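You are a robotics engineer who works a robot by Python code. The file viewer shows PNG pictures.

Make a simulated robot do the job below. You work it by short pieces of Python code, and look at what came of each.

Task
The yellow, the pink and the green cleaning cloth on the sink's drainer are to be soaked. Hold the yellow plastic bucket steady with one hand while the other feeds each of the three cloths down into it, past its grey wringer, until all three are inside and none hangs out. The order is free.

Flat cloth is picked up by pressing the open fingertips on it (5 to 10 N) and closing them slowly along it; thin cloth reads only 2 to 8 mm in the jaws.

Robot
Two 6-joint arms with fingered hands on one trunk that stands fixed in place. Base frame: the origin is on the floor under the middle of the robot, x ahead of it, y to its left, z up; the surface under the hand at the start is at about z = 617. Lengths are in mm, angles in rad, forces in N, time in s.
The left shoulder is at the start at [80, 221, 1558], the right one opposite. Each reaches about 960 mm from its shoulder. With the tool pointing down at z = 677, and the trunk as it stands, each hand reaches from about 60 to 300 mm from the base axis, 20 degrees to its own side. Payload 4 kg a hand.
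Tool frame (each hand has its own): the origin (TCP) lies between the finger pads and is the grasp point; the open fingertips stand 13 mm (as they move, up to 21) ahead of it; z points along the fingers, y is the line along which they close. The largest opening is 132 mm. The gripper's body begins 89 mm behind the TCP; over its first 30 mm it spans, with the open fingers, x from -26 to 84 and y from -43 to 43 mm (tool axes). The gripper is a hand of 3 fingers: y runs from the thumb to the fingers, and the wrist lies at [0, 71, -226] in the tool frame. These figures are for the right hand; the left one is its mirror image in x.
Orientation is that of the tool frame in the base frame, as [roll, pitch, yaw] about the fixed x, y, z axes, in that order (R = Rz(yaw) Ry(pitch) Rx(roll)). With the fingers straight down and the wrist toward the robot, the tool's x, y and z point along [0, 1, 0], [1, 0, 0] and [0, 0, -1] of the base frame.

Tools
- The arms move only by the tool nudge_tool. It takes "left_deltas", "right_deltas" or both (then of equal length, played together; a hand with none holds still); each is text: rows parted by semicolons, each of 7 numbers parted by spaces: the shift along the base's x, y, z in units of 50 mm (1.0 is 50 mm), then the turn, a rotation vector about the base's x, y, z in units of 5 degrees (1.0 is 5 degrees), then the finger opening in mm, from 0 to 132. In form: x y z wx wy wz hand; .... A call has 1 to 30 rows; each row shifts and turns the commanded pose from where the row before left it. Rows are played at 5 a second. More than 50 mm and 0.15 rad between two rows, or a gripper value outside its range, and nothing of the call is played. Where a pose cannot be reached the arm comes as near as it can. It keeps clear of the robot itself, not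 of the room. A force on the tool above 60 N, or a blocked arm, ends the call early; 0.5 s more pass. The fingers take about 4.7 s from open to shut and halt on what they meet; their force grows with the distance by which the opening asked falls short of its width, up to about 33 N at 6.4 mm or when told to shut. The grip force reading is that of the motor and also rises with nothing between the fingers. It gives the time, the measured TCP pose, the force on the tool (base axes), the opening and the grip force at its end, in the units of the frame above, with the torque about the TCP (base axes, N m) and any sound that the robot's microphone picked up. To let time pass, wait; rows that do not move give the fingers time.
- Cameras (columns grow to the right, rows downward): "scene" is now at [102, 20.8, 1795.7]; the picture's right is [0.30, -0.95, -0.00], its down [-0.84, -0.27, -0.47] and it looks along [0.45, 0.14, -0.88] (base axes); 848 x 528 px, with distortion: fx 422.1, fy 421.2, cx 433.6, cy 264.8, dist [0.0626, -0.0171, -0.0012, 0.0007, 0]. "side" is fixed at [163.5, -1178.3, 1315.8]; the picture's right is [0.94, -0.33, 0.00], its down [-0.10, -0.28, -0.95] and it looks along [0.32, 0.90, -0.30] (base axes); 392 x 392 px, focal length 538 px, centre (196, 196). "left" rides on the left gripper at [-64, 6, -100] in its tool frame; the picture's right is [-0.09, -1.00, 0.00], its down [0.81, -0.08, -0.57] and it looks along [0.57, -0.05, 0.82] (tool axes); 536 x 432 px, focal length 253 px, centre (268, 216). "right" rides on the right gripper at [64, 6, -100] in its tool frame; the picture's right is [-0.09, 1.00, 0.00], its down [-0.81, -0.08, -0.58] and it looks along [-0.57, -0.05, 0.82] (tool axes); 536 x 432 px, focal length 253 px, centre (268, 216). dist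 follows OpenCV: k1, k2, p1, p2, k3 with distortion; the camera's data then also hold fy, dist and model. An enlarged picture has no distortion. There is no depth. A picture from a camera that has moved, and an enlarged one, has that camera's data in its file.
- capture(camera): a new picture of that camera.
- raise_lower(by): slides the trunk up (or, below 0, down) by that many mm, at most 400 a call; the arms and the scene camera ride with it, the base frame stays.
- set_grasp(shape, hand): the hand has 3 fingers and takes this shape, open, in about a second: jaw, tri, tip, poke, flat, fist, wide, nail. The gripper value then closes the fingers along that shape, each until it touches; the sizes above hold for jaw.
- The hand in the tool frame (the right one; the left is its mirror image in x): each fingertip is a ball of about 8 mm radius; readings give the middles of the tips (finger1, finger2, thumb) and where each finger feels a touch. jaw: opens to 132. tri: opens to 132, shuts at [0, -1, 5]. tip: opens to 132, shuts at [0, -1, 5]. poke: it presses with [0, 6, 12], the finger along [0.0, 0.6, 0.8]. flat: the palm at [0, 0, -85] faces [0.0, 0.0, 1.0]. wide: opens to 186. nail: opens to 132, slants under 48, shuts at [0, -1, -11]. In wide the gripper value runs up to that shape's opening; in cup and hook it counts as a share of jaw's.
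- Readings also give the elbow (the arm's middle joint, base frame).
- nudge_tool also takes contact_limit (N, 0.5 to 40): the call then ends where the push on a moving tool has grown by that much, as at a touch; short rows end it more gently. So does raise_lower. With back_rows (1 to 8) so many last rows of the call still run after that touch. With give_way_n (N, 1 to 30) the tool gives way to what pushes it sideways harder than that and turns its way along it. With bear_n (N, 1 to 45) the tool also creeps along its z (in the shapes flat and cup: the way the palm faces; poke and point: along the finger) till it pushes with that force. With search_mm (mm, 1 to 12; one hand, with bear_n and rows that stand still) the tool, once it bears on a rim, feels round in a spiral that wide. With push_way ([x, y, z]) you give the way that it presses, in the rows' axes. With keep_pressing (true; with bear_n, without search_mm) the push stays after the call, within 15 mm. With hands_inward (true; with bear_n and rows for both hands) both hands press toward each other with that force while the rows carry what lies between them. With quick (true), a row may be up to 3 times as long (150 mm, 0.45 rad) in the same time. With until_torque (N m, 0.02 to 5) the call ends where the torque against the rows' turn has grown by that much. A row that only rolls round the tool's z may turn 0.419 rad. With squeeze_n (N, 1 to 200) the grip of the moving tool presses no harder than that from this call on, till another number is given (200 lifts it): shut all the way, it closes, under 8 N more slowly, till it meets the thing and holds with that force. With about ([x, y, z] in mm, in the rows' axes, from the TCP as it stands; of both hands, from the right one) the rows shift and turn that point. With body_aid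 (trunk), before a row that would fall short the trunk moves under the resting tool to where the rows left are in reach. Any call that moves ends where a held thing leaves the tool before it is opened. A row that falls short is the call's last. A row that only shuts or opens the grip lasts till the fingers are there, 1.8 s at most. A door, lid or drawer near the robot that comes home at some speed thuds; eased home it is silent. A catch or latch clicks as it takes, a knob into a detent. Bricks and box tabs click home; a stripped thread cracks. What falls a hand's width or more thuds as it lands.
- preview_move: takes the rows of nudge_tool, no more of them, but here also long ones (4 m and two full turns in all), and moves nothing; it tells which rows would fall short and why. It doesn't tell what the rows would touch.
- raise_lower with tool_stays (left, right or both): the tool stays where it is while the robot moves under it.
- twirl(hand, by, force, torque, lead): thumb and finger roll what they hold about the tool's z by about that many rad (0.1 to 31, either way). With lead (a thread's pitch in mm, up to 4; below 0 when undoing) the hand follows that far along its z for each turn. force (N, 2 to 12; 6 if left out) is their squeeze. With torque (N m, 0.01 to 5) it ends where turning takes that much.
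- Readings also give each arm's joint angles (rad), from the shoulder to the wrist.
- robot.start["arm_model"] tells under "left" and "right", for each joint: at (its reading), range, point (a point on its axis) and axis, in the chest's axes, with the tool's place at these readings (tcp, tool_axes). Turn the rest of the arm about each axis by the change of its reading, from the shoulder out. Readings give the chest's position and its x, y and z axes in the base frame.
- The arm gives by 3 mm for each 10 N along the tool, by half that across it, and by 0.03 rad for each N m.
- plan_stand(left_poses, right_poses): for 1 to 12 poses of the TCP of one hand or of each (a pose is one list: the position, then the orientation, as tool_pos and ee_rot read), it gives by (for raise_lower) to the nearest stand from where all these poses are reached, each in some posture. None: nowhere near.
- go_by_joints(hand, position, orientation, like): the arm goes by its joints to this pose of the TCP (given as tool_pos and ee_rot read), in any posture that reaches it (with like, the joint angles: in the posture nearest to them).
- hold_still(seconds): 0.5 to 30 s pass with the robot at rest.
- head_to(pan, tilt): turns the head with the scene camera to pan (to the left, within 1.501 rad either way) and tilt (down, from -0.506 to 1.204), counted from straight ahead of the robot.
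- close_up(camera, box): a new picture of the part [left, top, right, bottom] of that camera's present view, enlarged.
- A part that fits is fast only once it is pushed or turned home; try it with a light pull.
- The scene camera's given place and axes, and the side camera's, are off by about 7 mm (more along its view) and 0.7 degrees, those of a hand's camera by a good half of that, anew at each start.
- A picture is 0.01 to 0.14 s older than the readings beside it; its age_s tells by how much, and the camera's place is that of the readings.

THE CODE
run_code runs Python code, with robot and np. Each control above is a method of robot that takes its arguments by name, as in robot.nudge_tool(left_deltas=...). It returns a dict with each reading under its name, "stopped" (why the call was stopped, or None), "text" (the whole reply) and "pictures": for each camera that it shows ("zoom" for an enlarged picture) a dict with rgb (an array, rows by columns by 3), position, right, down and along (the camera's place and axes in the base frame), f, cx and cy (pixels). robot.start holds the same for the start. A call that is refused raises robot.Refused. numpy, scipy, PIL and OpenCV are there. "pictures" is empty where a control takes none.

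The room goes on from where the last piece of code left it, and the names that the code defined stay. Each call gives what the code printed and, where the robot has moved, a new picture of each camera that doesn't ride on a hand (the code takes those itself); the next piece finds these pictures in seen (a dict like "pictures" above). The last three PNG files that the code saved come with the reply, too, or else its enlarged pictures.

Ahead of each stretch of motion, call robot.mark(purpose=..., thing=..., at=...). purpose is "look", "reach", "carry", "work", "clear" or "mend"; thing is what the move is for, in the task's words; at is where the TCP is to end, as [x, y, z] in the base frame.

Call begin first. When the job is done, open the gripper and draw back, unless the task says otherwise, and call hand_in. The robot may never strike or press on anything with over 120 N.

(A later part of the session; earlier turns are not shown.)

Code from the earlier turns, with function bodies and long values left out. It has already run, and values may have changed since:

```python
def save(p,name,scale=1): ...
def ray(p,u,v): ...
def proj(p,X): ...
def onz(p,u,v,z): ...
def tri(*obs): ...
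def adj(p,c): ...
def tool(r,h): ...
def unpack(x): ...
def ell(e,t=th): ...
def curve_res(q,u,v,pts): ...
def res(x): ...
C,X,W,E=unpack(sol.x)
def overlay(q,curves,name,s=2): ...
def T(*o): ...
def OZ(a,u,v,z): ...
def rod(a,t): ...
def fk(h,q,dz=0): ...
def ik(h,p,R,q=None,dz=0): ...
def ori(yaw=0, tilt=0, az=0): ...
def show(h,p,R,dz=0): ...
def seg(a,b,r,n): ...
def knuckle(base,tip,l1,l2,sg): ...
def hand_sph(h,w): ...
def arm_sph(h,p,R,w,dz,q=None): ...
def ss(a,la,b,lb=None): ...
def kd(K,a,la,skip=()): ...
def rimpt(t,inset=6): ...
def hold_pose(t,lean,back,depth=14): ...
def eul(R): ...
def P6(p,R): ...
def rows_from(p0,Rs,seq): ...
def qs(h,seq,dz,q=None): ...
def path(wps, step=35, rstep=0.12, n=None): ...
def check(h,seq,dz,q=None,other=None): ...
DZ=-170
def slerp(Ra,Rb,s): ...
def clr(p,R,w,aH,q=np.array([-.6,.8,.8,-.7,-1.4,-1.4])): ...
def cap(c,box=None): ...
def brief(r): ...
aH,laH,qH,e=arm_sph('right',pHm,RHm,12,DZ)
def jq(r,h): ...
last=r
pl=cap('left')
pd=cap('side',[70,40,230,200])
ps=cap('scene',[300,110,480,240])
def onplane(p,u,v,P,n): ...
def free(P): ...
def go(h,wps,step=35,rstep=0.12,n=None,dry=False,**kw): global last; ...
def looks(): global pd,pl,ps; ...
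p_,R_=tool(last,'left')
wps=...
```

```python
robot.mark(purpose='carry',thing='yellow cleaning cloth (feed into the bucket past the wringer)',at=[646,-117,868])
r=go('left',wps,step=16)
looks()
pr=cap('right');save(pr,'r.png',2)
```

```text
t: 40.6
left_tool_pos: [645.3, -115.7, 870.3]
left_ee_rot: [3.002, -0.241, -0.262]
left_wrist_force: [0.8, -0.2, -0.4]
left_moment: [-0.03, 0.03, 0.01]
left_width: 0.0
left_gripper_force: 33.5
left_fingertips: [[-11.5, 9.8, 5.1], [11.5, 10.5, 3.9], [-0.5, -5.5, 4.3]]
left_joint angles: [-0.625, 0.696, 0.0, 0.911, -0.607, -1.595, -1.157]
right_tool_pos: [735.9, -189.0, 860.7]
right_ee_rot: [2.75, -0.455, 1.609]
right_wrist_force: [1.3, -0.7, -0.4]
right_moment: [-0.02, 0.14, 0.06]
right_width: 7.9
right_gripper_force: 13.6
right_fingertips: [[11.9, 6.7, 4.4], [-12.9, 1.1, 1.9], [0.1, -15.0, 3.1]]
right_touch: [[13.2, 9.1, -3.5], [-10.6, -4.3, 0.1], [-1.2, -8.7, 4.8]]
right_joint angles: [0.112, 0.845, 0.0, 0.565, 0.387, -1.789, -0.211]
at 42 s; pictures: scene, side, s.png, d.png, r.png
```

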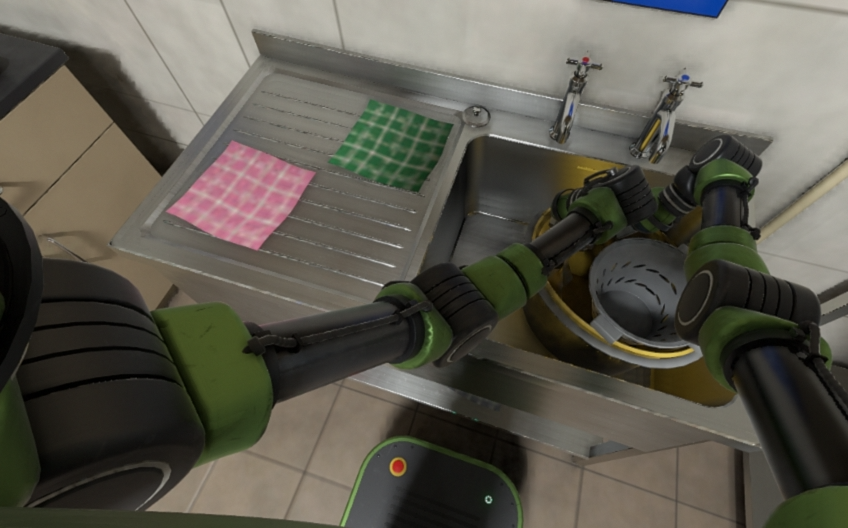

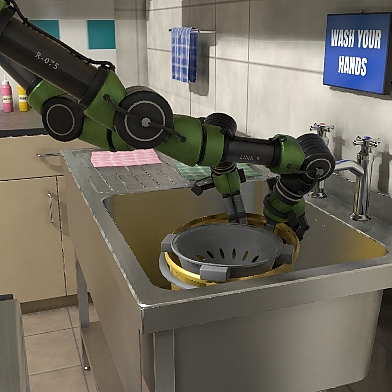

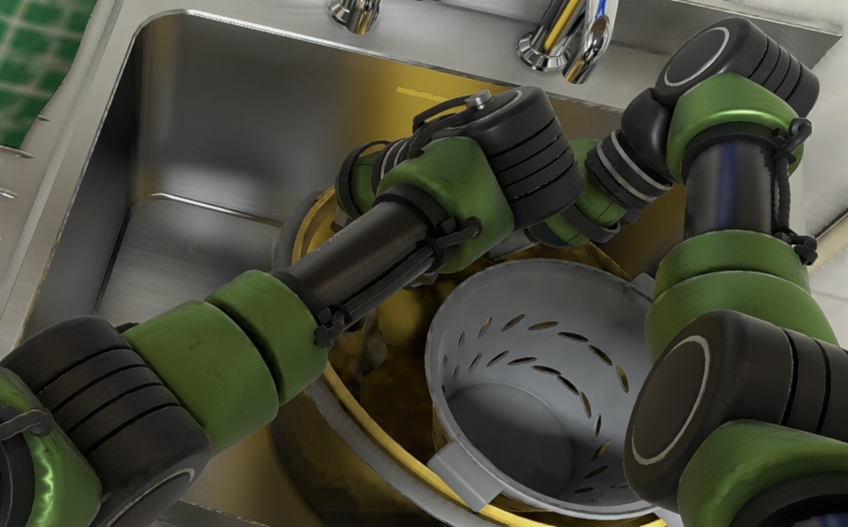

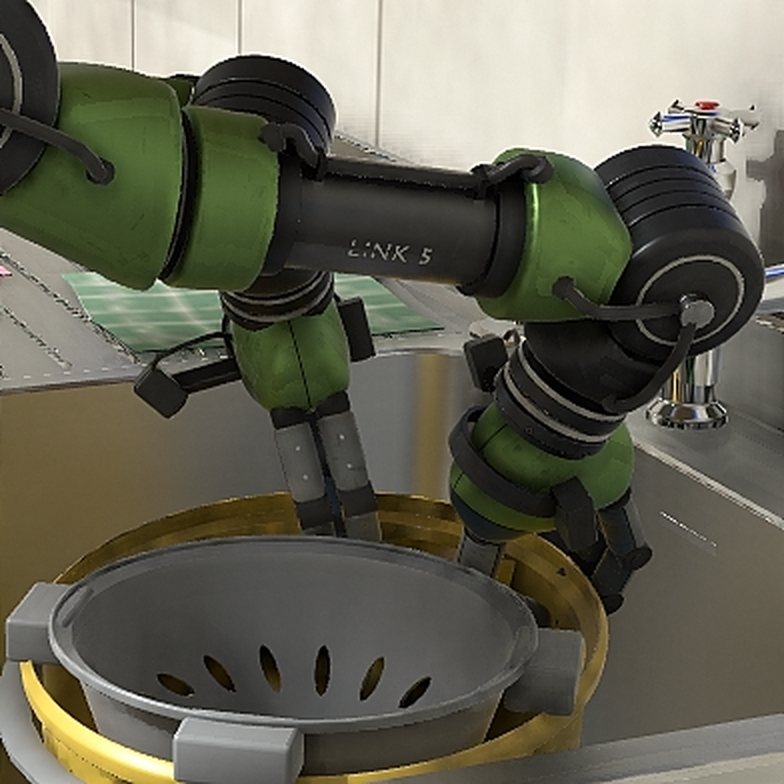

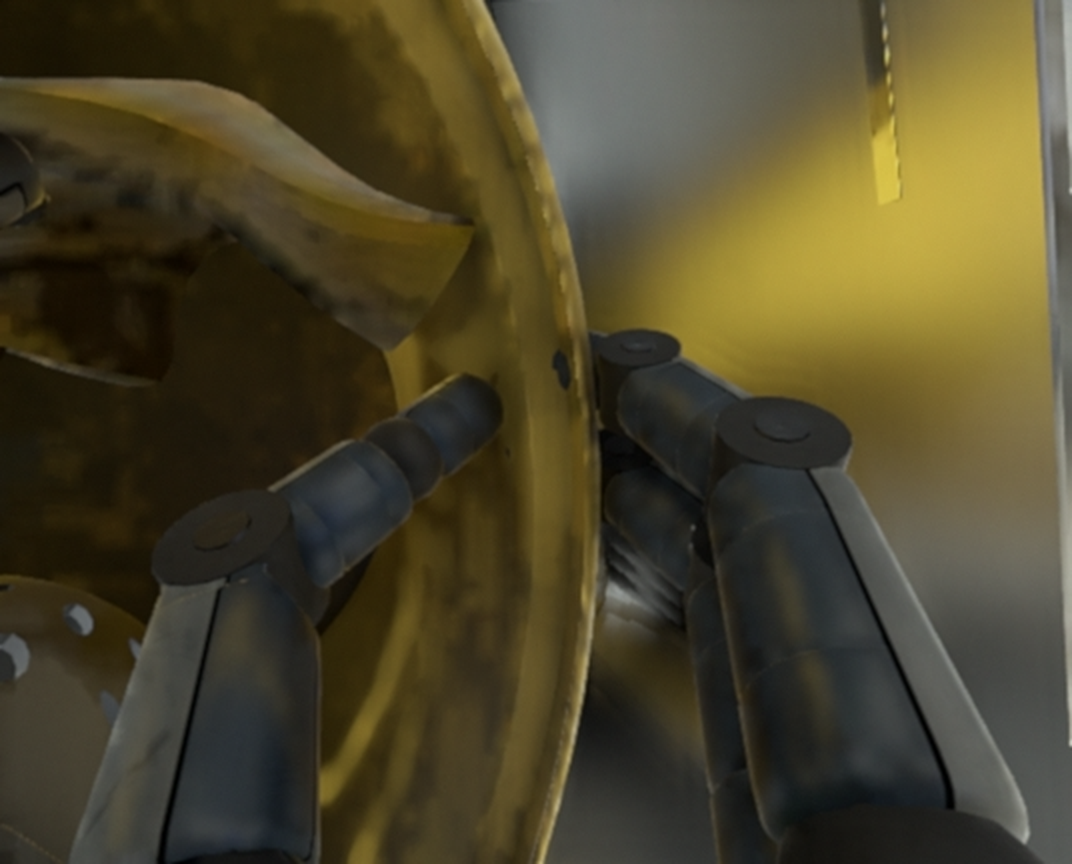

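```python
save(pl,'l.png',2)
DEEP=([642,-132,822],ori(-110,17,-48))
check('left',[([644,-124,846],ori(-108,16.5,-46),0),([644,-124,846],ori(-108,16.5,-46),28),(*DEEP,0),(*DEEP,28),([646,-117,868],ori(-106,16,-45),28)],DZ,jq(last,'left'),(aH,laH))
```

```text
[ 644 -124  846] 0 [-0.63, 0.73, 0.77, -0.61, -1.49, -1.11] 0 wr 15 fing |tap 132 body |b 17 thumb |s 126 elbow |o 39 wrist-fore
[ 644 -124  846] 28 [-0.63, 0.73, 0.77, -0.61, -1.49, -1.11] 0 wr 8 fing |tap 132 body |b 8 thumb |s 126 elbow |o 37 fing-thumb
[ 642 -132  822] 0 [-0.64, 0.75, 0.65, -0.62, -1.39, -1.07] 0 wr 15 fing |tap 142 body |b 14 cam |s 124 elbow |o 39 fing-thumb
[ 642 -132  822] 28 [-0.64, 0.75, 0.65, -0.62, -1.39, -1.07] 0 wr 12 fing |tap 142 body |b 13 thumb |s 124 elbow |o 36 fing-thumb
[ 646 -117  868] 28 [-0.62, 0.72, 0.85, -0.61, -1.57, -1.14] 0 wr 5 fing |tap 125 body |b 13 thumb |s 132 elbow |o 38 wrist-fore
at 42 s; pictures: l.png
```

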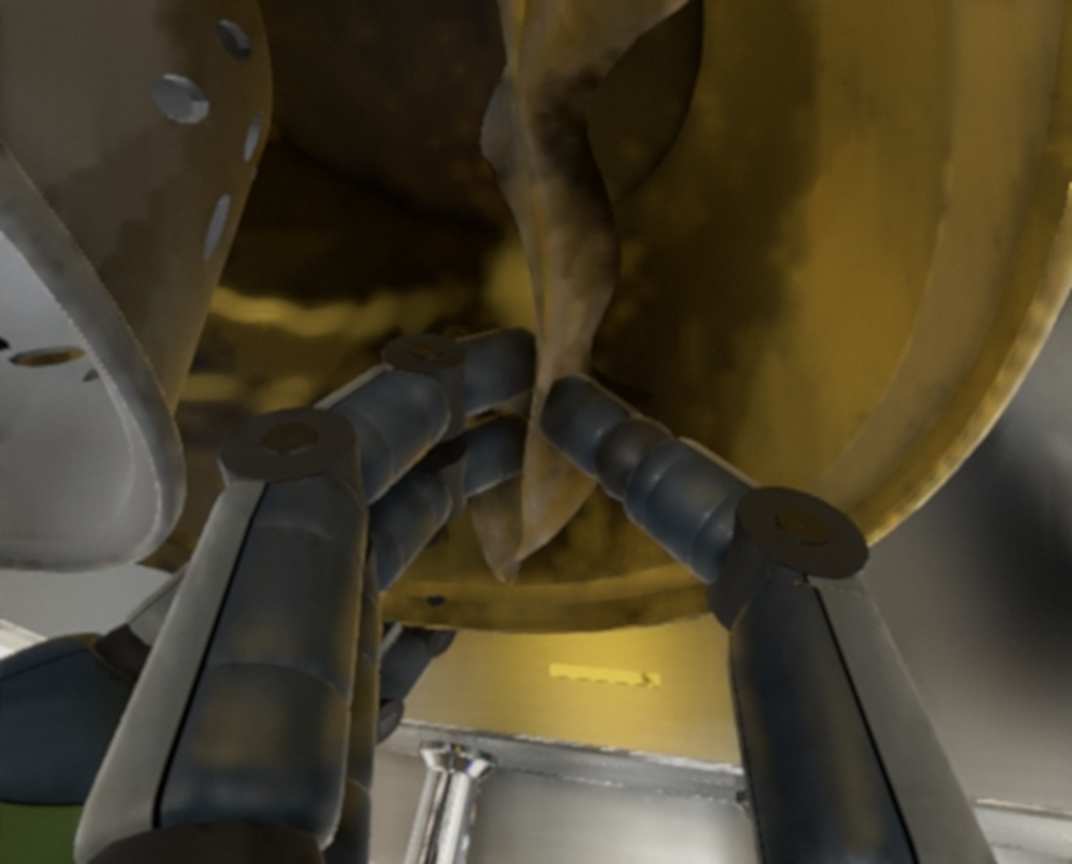

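```python
DEEP=([643,-129,830],ori(-110,17,-48))
robot.mark(purpose='carry',thing='yellow cleaning cloth (feed into the bucket past the wringer)',at=DEEP[0])
r=go('left',[(*DEEP,0)],step=15)
if r and not r['stopped']:
    robot.mark(purpose='clear',thing='yellow cleaning cloth',at=[643,-110,960])
    last=robot.nudge_tool(left_deltas='0 0 0 0 0 0 24; 0 0 0 0 0 0 24');brief(last)
pl=cap('left');save(pl,'l.png',2)
pr=cap('right');save(pr,'r.png',2)
```

```text
t: 42.9
left_tool_pos: [644.3, -127.5, 828.8]
left_ee_rot: [3.005, -0.266, -0.332]
left_wrist_force: [0.4, 0.6, 0.3]
left_moment: [-0.01, 0.01, -0.01]
left_width: 0.0
left_gripper_force: 32.6
left_fingertips: [[-11.5, 9.8, 5.1], [11.5, 10.5, 3.9], [-0.5, -5.5, 4.3]]
left_joint angles: [-0.644, 0.714, 0.0, 0.752, -0.623, -1.435, -1.101]
right_tool_pos: [735.8, -189.0, 860.7]
right_ee_rot: [2.75, -0.455, 1.609]
right_wrist_force: [2.7, 0.0, -0.5]
right_moment: [-0.02, 0.15, 0.02]
right_width: 7.9
right_gripper_force: 14.2
right_fingertips: [[11.9, 6.7, 4.4], [-12.9, 1.1, 1.9], [0.1, -15.0, 3.1]]
right_touch: [[14.2, 8.5, -4.1], [-10.7, -4.0, -0.5], [-1.1, -9.0, 4.7]]
right_joint angles: [0.112, 0.845, 0.0, 0.565, 0.387, -1.789, -0.211]
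t: 44.1
left_tool_pos: [644.2, -127.6, 828.8]
left_ee_rot: [3.007, -0.266, -0.332]
left_wrist_force: [-0.6, -0.3, -0.2]
left_mean force: [0.27, -0.11, -0.18]
left_moment: [0.01, 0.01, -0.01]
left_width: 24.2
left_gripper_force: 0.0
left_fingertips: [[-11.4, 20.6, 6.0], [11.5, 20.3, 5.8], [-0.1, -22.1, 4.7]]
left_joint angles: [-0.644, 0.714, 0.0, 0.752, -0.623, -1.435, -1.101]
right_tool_pos: [735.8, -189.0, 860.7]
right_ee_rot: [2.75, -0.455, 1.609]
right_wrist_force: [1.5, 1.1, 0.2]
right_mean force: [1.83, 0.09, 0.14]
right_moment: [0.01, 0.13, 0.05]
right_width: 7.9
right_gripper_force: 14.3
right_fingertips: [[11.9, 6.7, 4.4], [-12.9, 1.1, 1.9], [0.1, -15.0, 3.1]]
right_touch: [[13.1, 9.1, -4.1], [-10.7, -4.2, -0.2], [-1.4, -9.1, 5.1]]
right_joint angles: [0.112, 0.846, 0.0, 0.565, 0.387, -1.789, -0.211]
at 44 s; pictures: scene, side, l.png, r.png
```

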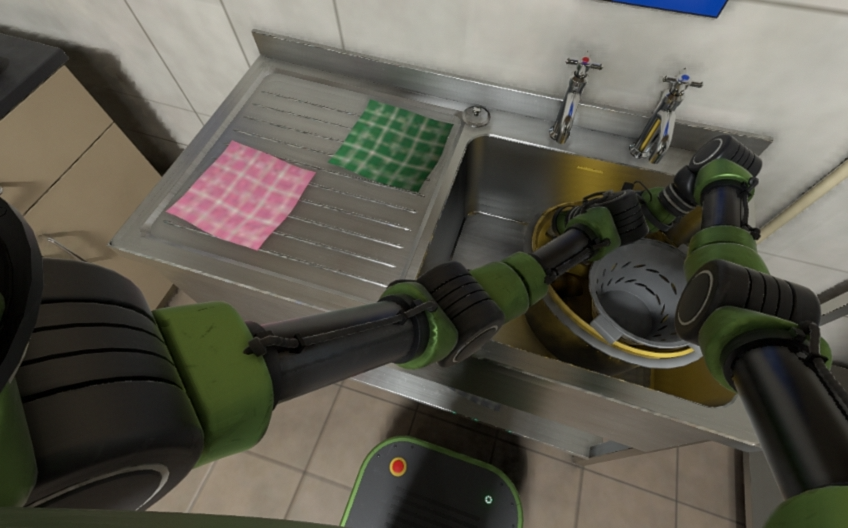

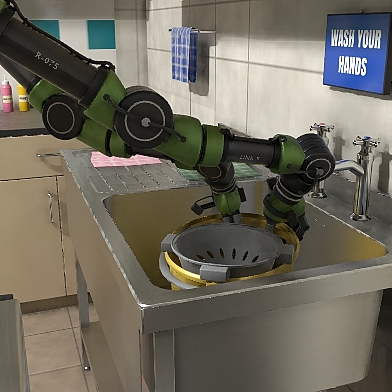

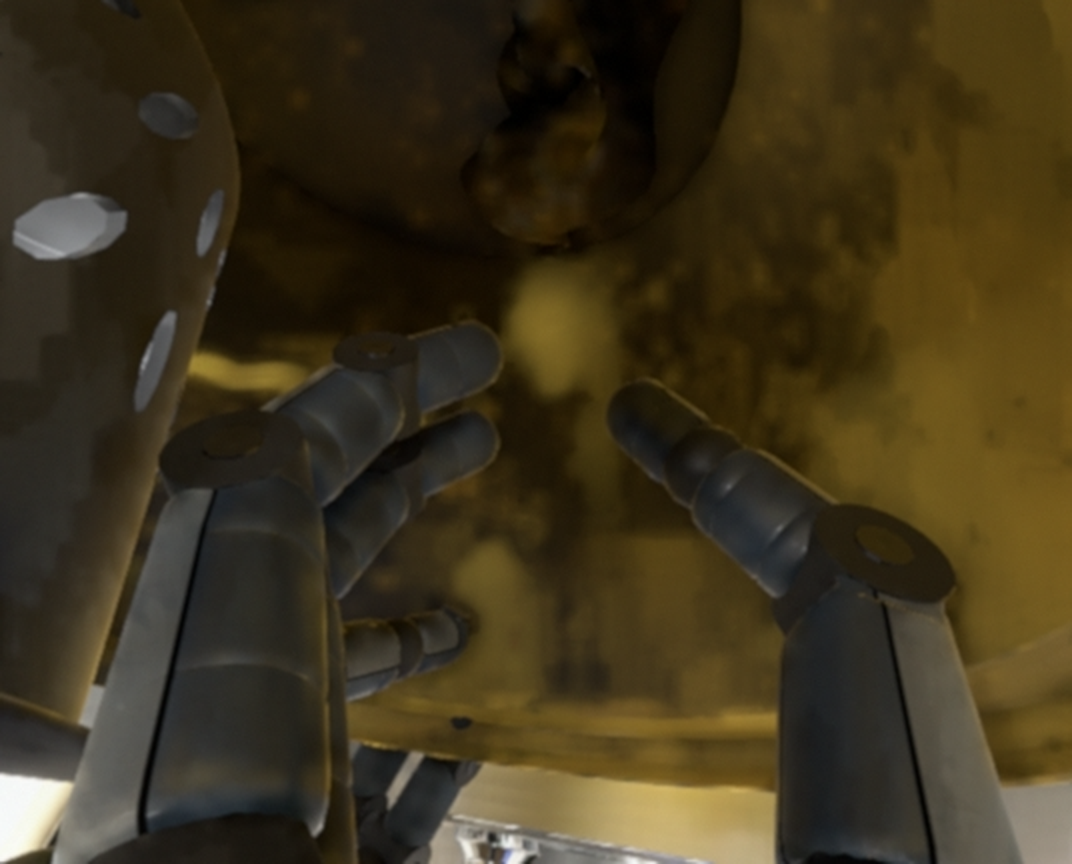

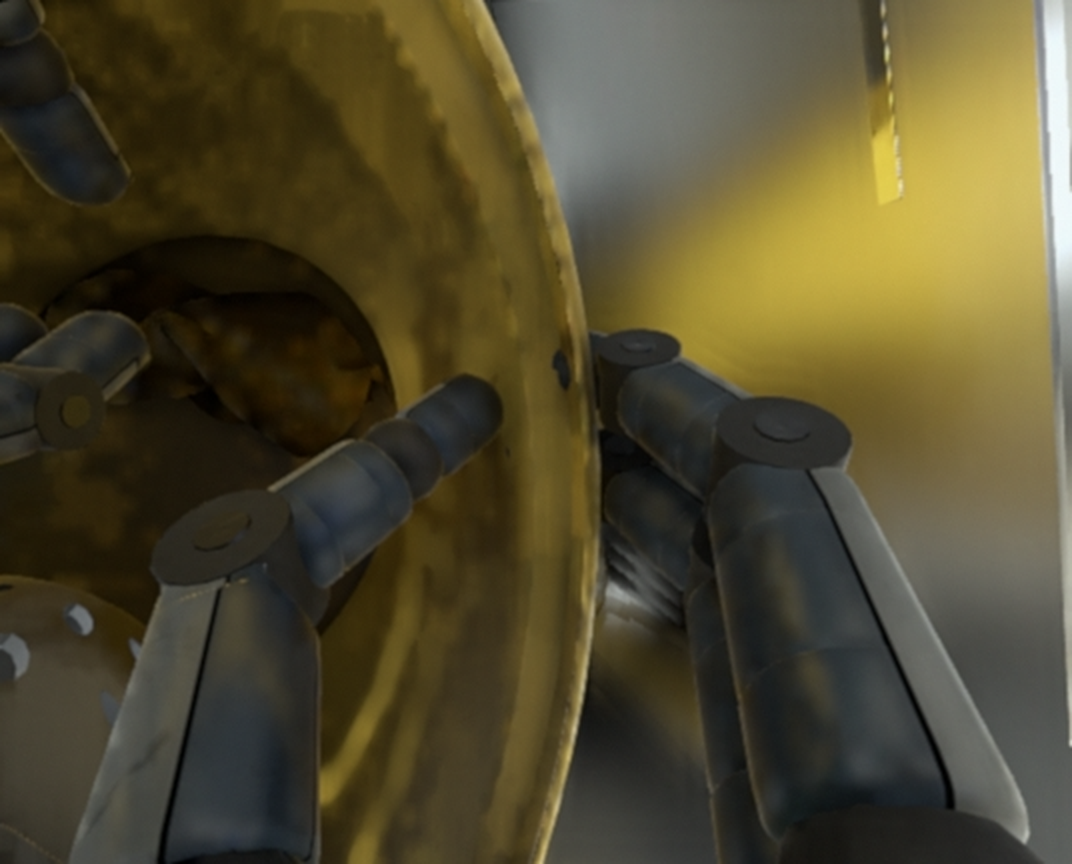

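```python
OUT=[([646,-115,868],ori(-107,16,-45),24),([641,-104,915],ori(-107,15,-45),24),([642,-60,955],ori(-106,12,-35),36)]
wps=OUT+[([690,160,965],ori(-100,5,-10),70),([744,305,942],ori(-96),84),([750,320,914],ori(-96),84)]
go('left',wps,step=32,dry=True)
```

```text
every row is in reach
left fingertips at the last pose, as now bent (base frame): [[734.0, 299.0, 908.0], [758.0, 297.0, 909.0], [751.0, 340.0, 910.0]]
[ 645 -124  839] 24 [-0.63, 0.73, 0.75, -0.62, -1.45, -1.11] 0 wr 13 fing |tap 133 body |b 8 thumb |s 124 elbow |o 37 fing-thumb
[ 646 -118  859] 24 [-0.62, 0.72, 0.83, -0.61, -1.53, -1.14] 0 wr 9 fing |tap 126 body |b 8 thumb |s 128 elbow |o 40 wrist-fore
[ 644 -111  889] 24 [-0.62, 0.69, 0.96, -0.61, -1.63, -1.21] 0 wr 19 fing |tap 124 body |b 25 thumb |s 134 elbow |o 41 wrist-fore
[ 641 -102  919] 24 [-0.61, 0.68, 1.07, -0.62, -1.72, -1.28] 0 wr 39 fing |tap 124 thumb |b 39 tip |s 142 elbow |o 43 fing-cam
[641 -82 943] 30 [-0.59, 0.67, 1.16, -0.65, -1.79, -1.35] 0 wr 65 fing |tap 119 thumb |b 48 tip |s 149 elbow |o 48 fing-cam
[642 -54 956] 37 [-0.56, 0.65, 1.22, -0.69, -1.83, -1.42] 0 wr 90 fing |tap 121 cam |b 60 tip |s 149 elbow |o 64 fing-cam
[646 -22 959] 43 [-0.52, 0.63, 1.27, -0.7, -1.85, -1.47] 0 wr 115 fing |tap 117 cam |b 62 tip |s 145 thumb |o 86 fing-cam
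[651   8 961] 49 [-0.47, 0.62, 1.3, -0.71, -1.85, -1.52] 0 wr 142 fing |tap 117 cam |b 66 tip |s 118 thumb |o 109 fing-cam
[658  39 963] 54 [-0.42, 0.62, 1.31, -0.72, -1.85, -1.56] 0 wr 169 fing |tap 116 fing |b 78 tip |s 90 tip |o 134 fing-cam
[665  70 964] 58 [-0.37, 0.62, 1.31, -0.73, -1.84, -1.6] 0 wr 197 fing |tap 117 fing |b 96 tip |s 66 tip |o 160 fing-cam
[673 100 964] 63 [-0.32, 0.62, 1.3, -0.73, -1.83, -1.64] 0 wr 224 fing |tap 122 fing |b 118 tip |s 50 tip |o 187 fing-cam
[682 131 965] 66 [-0.27, 0.63, 1.29, -0.73, -1.81, -1.67] 0 wr 253 fing |tap 133 fing |b 143 tip |s 48 tip |o 215 fing-cam
[690 161 965] 70 [-0.21, 0.65, 1.26, -0.72, -1.79, -1.7] 0 wr 282 fing |tap 149 fing |b 169 tip |s 48 tip |o 244 fing-cam
[700 191 964] 74 [-0.16, 0.68, 1.21, -0.71, -1.76, -1.73] 0 wr 311 fing |tap 168 fing |b 195 tip |s 46 tip |o 273 fing-cam
[710 221 962] 77 [-0.11, 0.72, 1.13, -0.71, -1.73, -1.74] 0 wr 340 fing |tap 189 fing |b 222 tip |s 43 tip |o 297 wrist-cam
[722 250 958] 80 [-0.06, 0.76, 1.03, -0.7, -1.68, -1.75] 0 wr 359 elbow |tap 208 wrist |b 249 fing |s 39 tip |o 320 wrist-cam
[733 278 952] 83 [-0.02, 0.82, 0.91, -0.7, -1.63, -1.74] 0 wr 377 elbow |tap 221 wrist |b 275 fing |s 34 tip |o 322 upper-upper
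[744 306 941] 84 [0.02, 0.88, 0.76, -0.69, -1.55, -1.72] 0 wr 396 elbow |tap 232 wrist |b 300 fing |s 23 tip |o 322 upper-upper
[748 316 924] 84 [0.04, 0.91, 0.65, -0.69, -1.47, -1.68] 0 wr 402 elbow |tap 235 wrist |b 307 fing |s 6 tip |o 322 upper-upper
[750 320 914] 84 [0.04, 0.93, 0.58, -0.7, -1.43, -1.65] 0 wr 405 elbow |tap 236 wrist |b 308 fing |s -4 tip |o 322 upper-upper
at 44 s; pictures: scene, side
```

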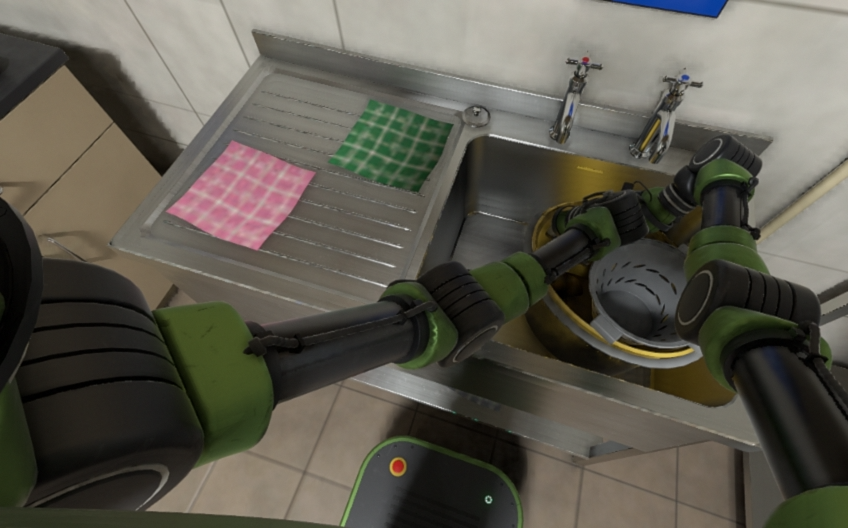

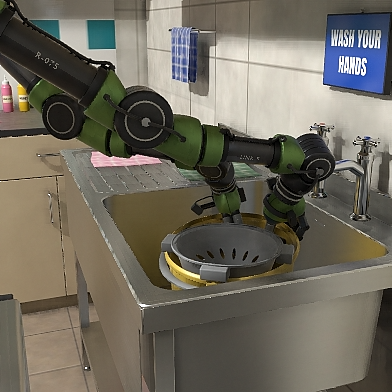

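```python
robot.mark(purpose='reach',thing='green cleaning cloth',at=[750,320,910])
wps[-1]=([750,320,915],ori(-96),84)
r=go('left',wps,step=28)
pl=cap('left');save(pl,'l.png',2)
ps=cap('scene',[500,180,700,380]);save(ps,'s.png',1)
```

```text
t: 49.9
left_tool_pos: [747.0, 319.5, 914.9]
left_ee_rot: [3.136, 0.003, -0.105]
left_wrist_force: [0.2, -0.4, -0.3]
left_moment: [0.02, 0.01, -0.03]
left_width: 84.6
left_gripper_force: 0.2
left_fingertips: [[-12.6, 50.1, 6.7], [12.4, 48.8, 5.1], [-0.1, -51.3, 4.1]]
left_joint angles: [0.045, 0.885, 0.0, 0.691, -0.686, -1.477, -1.689]
right_tool_pos: [734.1, -189.0, 861.3]
right_ee_rot: [2.748, -0.453, 1.612]
right_wrist_force: [-0.7, 0.0, 0.0]
right_moment: [0.04, 0.08, 0.04]
right_width: 7.4
right_gripper_force: 13.4
right_fingertips: [[11.4, 7.5, 5.1], [-12.9, 1.1, 1.9], [0.1, -15.0, 3.1]]
right_touch: [[11.7, 9.1, -3.7], [-10.9, -3.8, 0.8], [-0.9, -9.1, 5.1]]
right_joint angles: [0.112, 0.843, 0.0, 0.571, 0.387, -1.791, -0.211]
at 50 s; pictures: scene, side, l.png, s.png
```

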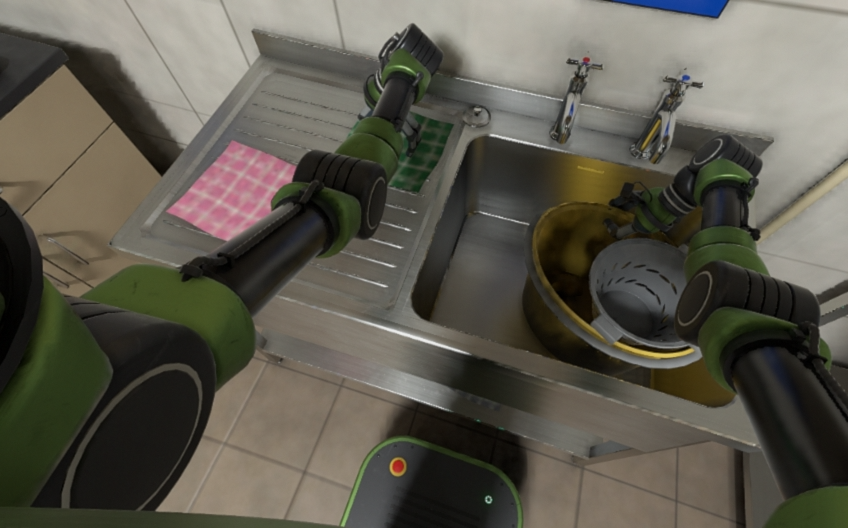

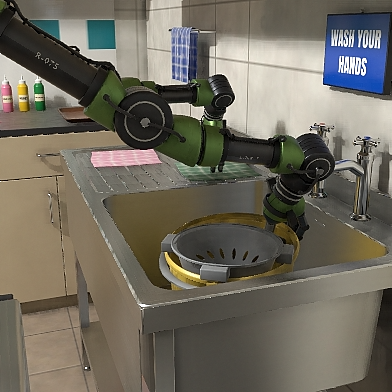

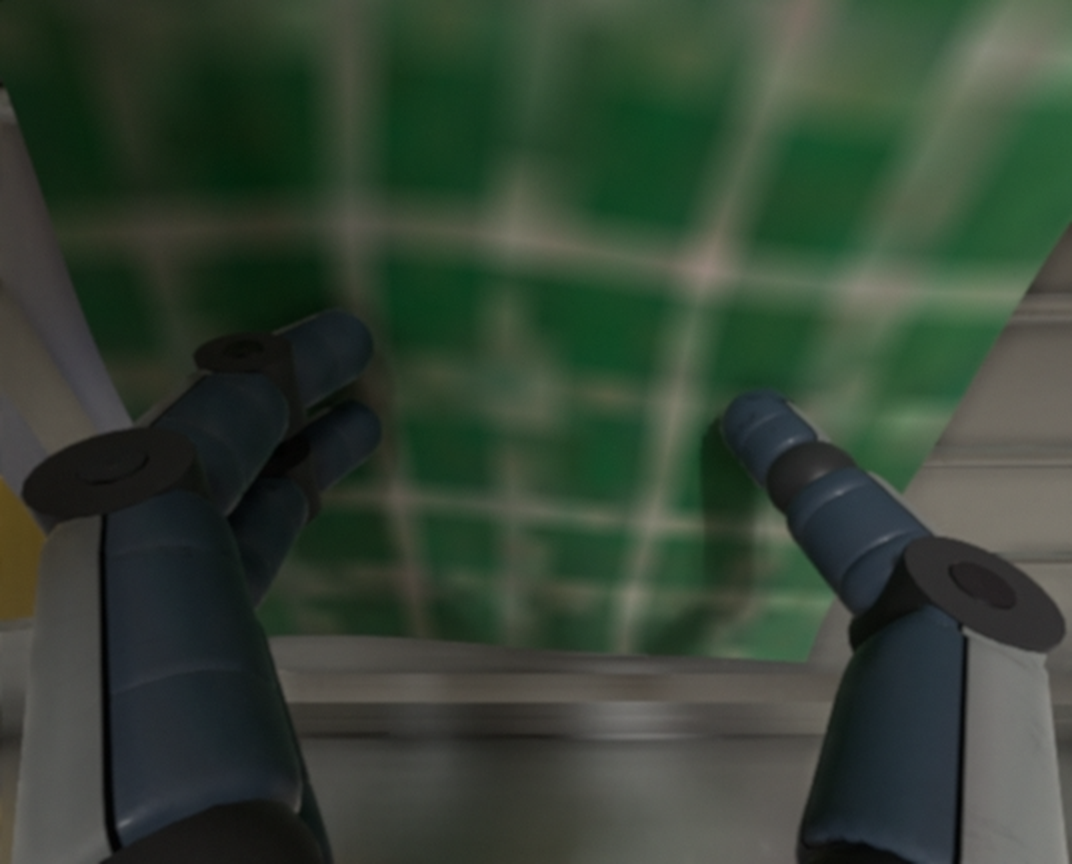

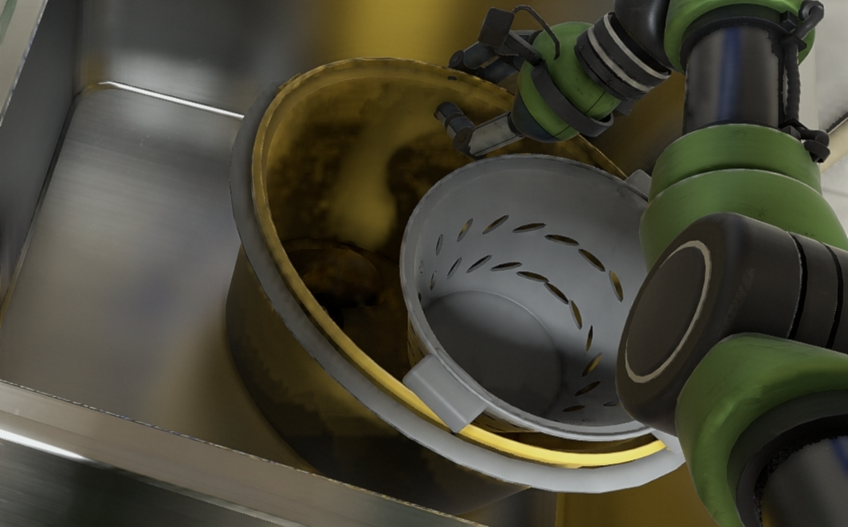

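```python
robot.mark(purpose='reach',thing='green cleaning cloth (pinch a fold)',at=[747,320,910])
PINCH='; '.join(['0 0 0 0 0 0 84']*3+['0 0 0 0 0 0 0']*4)
r=robot.nudge_tool(left_deltas=PINCH,bear_n=8);last=r;brief(r)
pl=cap('left');save(pl,'l.png',2)
```

```text
t: 56.3
left_tool_pos: [749.3, 320.7, 909.3]
left_ee_rot: [3.139, 0.0, -0.105]
left_wrist_force: [0.1, 1.2, 7.8]
left_mean force: [-0.01, -0.07, 7.36]
left_moment: [0.1, 0.01, -0.01]
left_width: 2.5
left_gripper_force: 32.8
left_fingertips: [[-11.8, 2.2, 5.3], [12.3, 1.9, 4.6], [-0.5, -15.1, 4.1]]
left_touch: [-, -, [-0.3, -14.9, 14.3]]
left_joint angles: [0.045, 0.899, 0.0, 0.648, -0.691, -1.452, -1.67]
right_tool_pos: [733.6, -189.0, 861.6]
right_ee_rot: [2.747, -0.455, 1.613]
right_wrist_force: [1.5, 0.7, 0.4]
right_mean force: [1.16, -0.05, 0.02]
right_moment: [0.0, 0.12, 0.03]
right_width: 7.4
right_gripper_force: 14.0
right_fingertips: [[11.4, 7.5, 5.1], [-12.9, 1.1, 1.9], [0.1, -15.0, 3.1]]
right_touch: [[13.5, 9.6, -3.7], [-10.8, -3.4, 0.3], [-0.7, -8.7, 6.3]]
right_joint angles: [0.112, 0.845, 0.0, 0.565, 0.387, -1.789, -0.211]
at 56 s; pictures: scene, side, l.png
```

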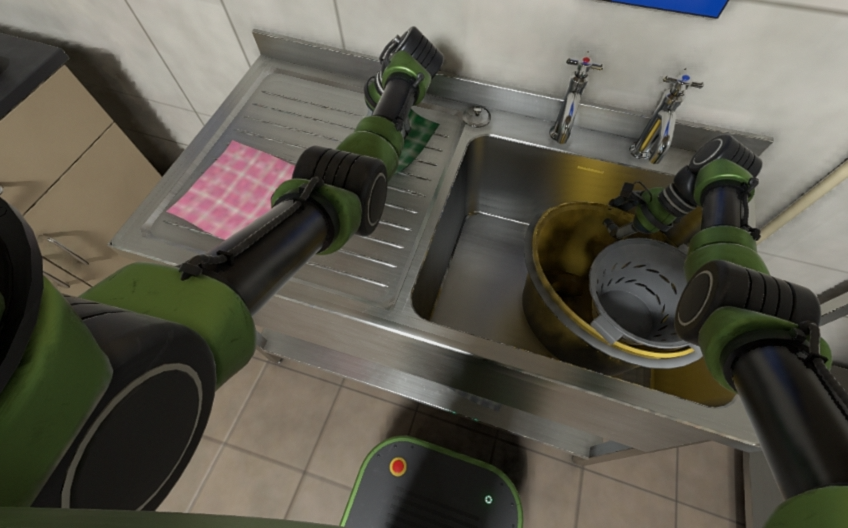

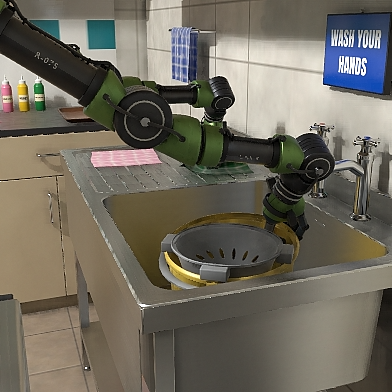

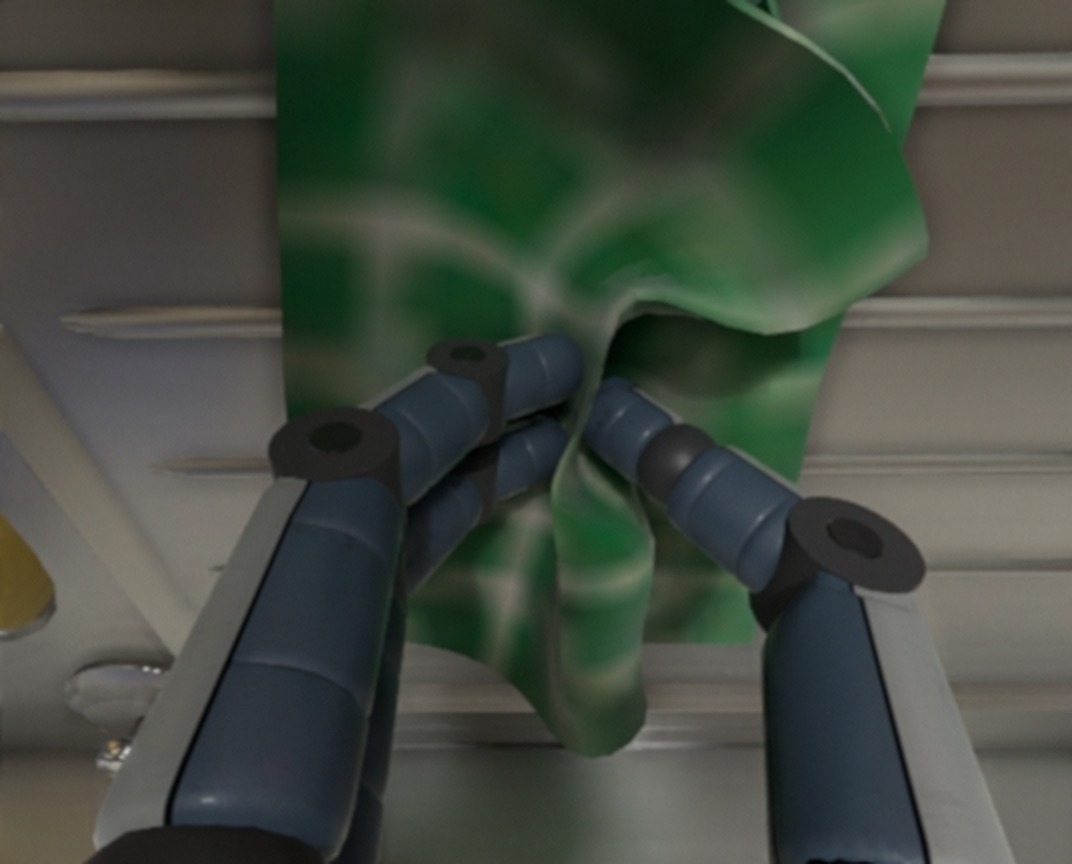

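```python
robot.mark(purpose='carry',thing='green cleaning cloth',at=DEEP[0])
wps=[([744,320,960],ori(-98,2,0),0),([700,285,1050],ori(-108,8,-10),0),([640,150,1080],ori(-117,13,-25),0),([616,0,1080],ori(-119,17,-35),0),([616,-114,1055],ori(-112,18,-40),0)]
r=go('left',wps,step=28)
looks()
```

```text
t: 62.2
left_tool_pos: [614.9, -113.1, 1049.8]
left_ee_rot: [3.037, -0.298, -0.369]
left_wrist_force: [0.2, -0.1, 0.1]
left_moment: [-0.01, -0.01, 0.01]
left_width: 2.4
left_gripper_force: 32.9
left_fingertips: [[-12.4, 2.3, 4.4], [12.3, 1.9, 4.6], [-0.6, -13.9, 3.0]]
left_joint angles: [-0.665, 0.675, 0.0, 1.473, -0.71, -1.951, -1.522]
right_tool_pos: [734.1, -187.6, 861.0]
right_ee_rot: [2.751, -0.455, 1.611]
right_wrist_force: [1.2, -0.1, -0.2]
right_moment: [0.0, 0.14, 0.05]
right_width: 7.4
right_gripper_force: 14.1
right_fingertips: [[11.6, 6.2, 5.0], [-12.9, 1.1, 1.9], [0.1, -15.0, 3.1]]
right_touch: [[13.0, 8.5, -3.7], [-11.4, -4.7, -0.6], [-0.6, -9.0, 6.7]]
right_joint angles: [0.112, 0.846, 0.0, 0.564, 0.387, -1.789, -0.211]
at 63 s; pictures: scene, side, l.png, s.png, d.png
```

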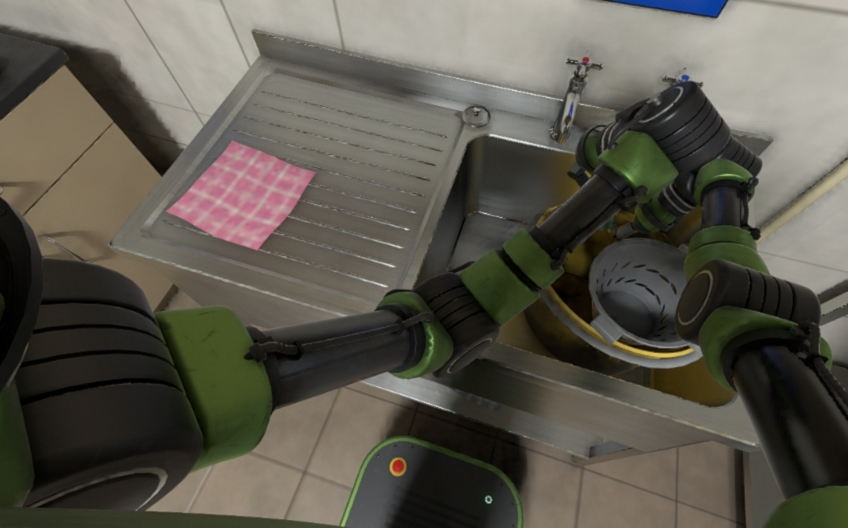

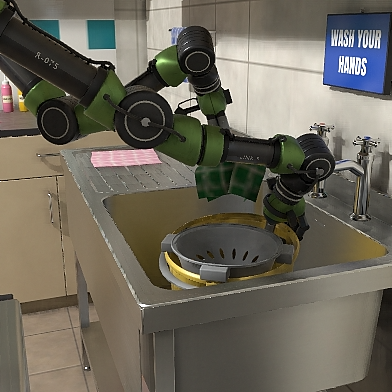

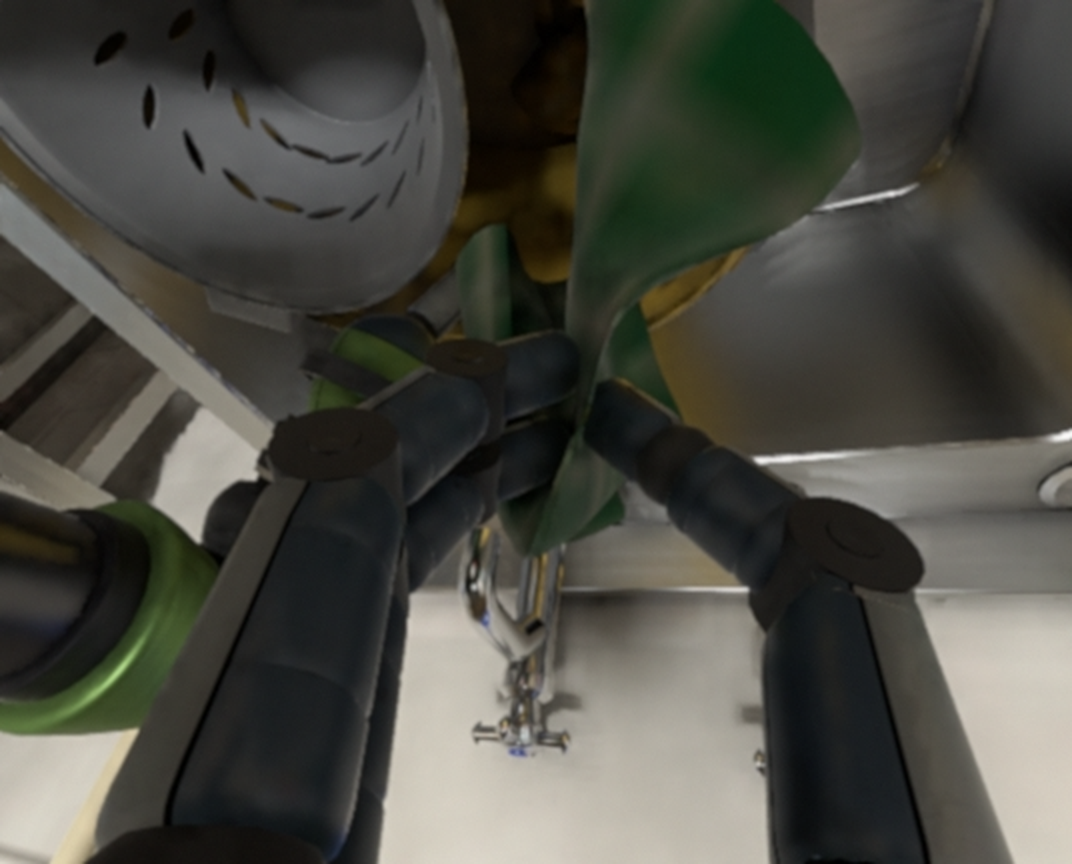

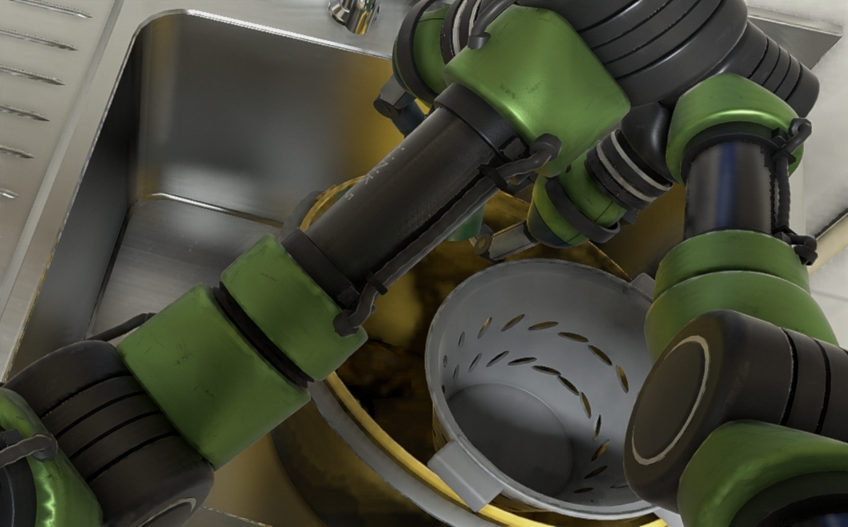

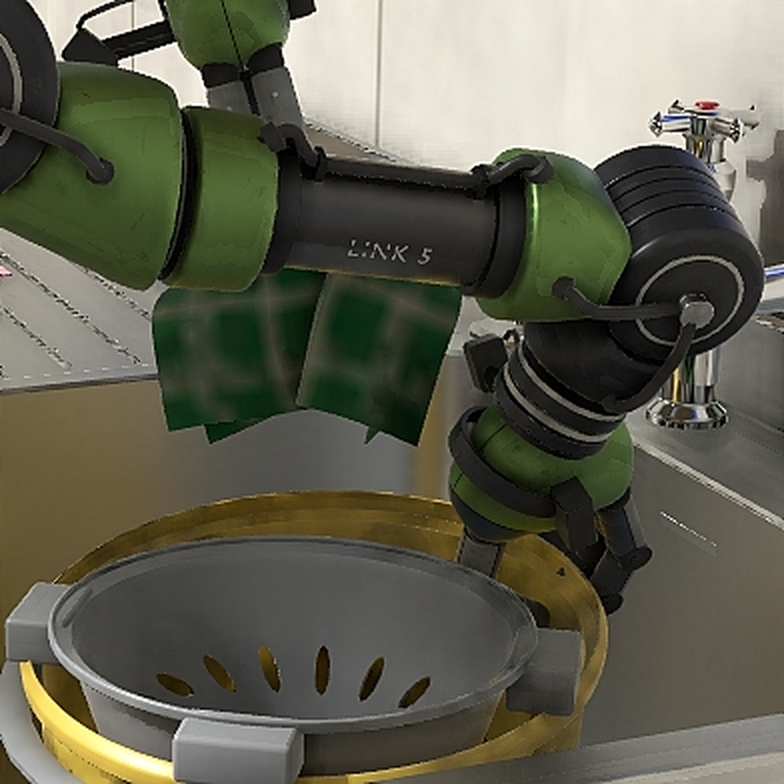

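```python
p_,R_=tool(last,'left')
for u,v in[(153,320),(168,430),(210,442),(300,407),(417,445),(462,290)]:
    X_=onplane(pd,u/2,v/2,p_,R_[:,1]*[1,1,0]);print('d',X_,X_-p_,np.round(free(X_[None,:2])))
for u,v in[(860,140),(490,228),(457,265),(680,415),(620,520)]:
    print((u,v),[onz(pl,u/2,v/2,z)[:2] for z in(1050,1020,990,950)])
print(tri((pl,490/2,228/2),(pd,300/2,407/2)))
```

```text
d [ 548.3  -84.9 1005. ] [-66.6  28.2 -44.8] [ 14.  67. 151.]
d [555.2 -87.9 945.8] [ -59.7   25.2 -104. ] [ 20.  64. 143.]
d [575.4 -96.4 939.6] [ -39.5   16.7 -110.2] [ 37.  57. 121.]
d [ 618.2 -114.5  959.3] [  3.3  -1.4 -90.5] [69. 52. 76.]
d [ 674.2 -138.2  939.6] [  59.3  -25.1 -110.2] [58. 64. 20.]
d [ 692.8 -146.  1022.6] [ 77.9 -32.9 -27.2] [41. 72.  6.]
(860, 140) [array([567.8, -53.5]), array([582.3, -44.4]), array([596.9, -35.3]), array([616.3, -23.2])]
(490, 228) [array([ 567.7, -106.5]), array([ 582.2, -118.3]), array([ 596.7, -130.1]), array([ 616.1, -145.8])]
(457, 265) [array([ 572.8, -114.9]), array([ 589.4, -130. ]), array([ 605.9, -145.1]), array([ 627.9, -165.2])]
(680, 415) [array([619.2, -81.1]), array([654.1, -82.9]), array([688.9, -84.7]), array([735.3, -87.1])]
(620, 520) [array([ 664.5, -102.6]), array([ 717.1, -112.9]), array([ 769.8, -123.2]), array([ 840. , -136.9])]
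(array([ 607.7, -138.9,  967.5]), [0.1, 0.1])
at 63 s; pictures: none, as the robot has not moved
```

```python
robot.mark(purpose='carry',thing='green cleaning cloth (feed into the bucket past the wringer)',at=DEEP[0])
FEED=[([622,-118,980],ori(-111,17,-48),0),([640,-115,920],ori(-107,17,-50),0),([646,-117,868],ori(-107,16,-46),0),(*DEEP,0)]
r=go('left',FEED,step=17)
pl=cap('left');save(pl,'l.png',2)
pr=cap('right');save(pr,'r.png',2)
pd=cap('side',[160,150,310,300]);save(pd,'d.png',2)
```

```text
t: 66.8
left_tool_pos: [642.4, -129.6, 830.5]
left_ee_rot: [3.005, -0.257, -0.325]
left_wrist_force: [1.0, 0.2, -0.6]
left_moment: [-0.01, 0.0, 0.0]
left_width: 2.4
left_gripper_force: 32.0
left_fingertips: [[-12.4, 2.3, 4.4], [12.3, 1.9, 4.6], [-0.6, -13.9, 3.0]]
left_joint angles: [-0.644, 0.726, 0.0, 0.738, -0.616, -1.443, -1.103]
right_tool_pos: [734.1, -187.7, 861.0]
right_ee_rot: [2.751, -0.455, 1.609]
right_wrist_force: [1.3, 0.0, -1.1]
right_moment: [0.03, 0.11, 0.02]
right_width: 7.4
right_gripper_force: 13.4
right_fingertips: [[11.6, 6.2, 5.0], [-12.9, 1.1, 1.9], [0.1, -15.0, 3.1]]
right_touch: [[12.7, 8.9, -4.2], [-10.5, -3.5, 0.5], [-1.3, -8.9, 4.6]]
right_joint angles: [0.112, 0.845, 0.0, 0.565, 0.387, -1.789, -0.211]
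at 68 s; pictures: scene, side, l.png, r.png, d.png
```

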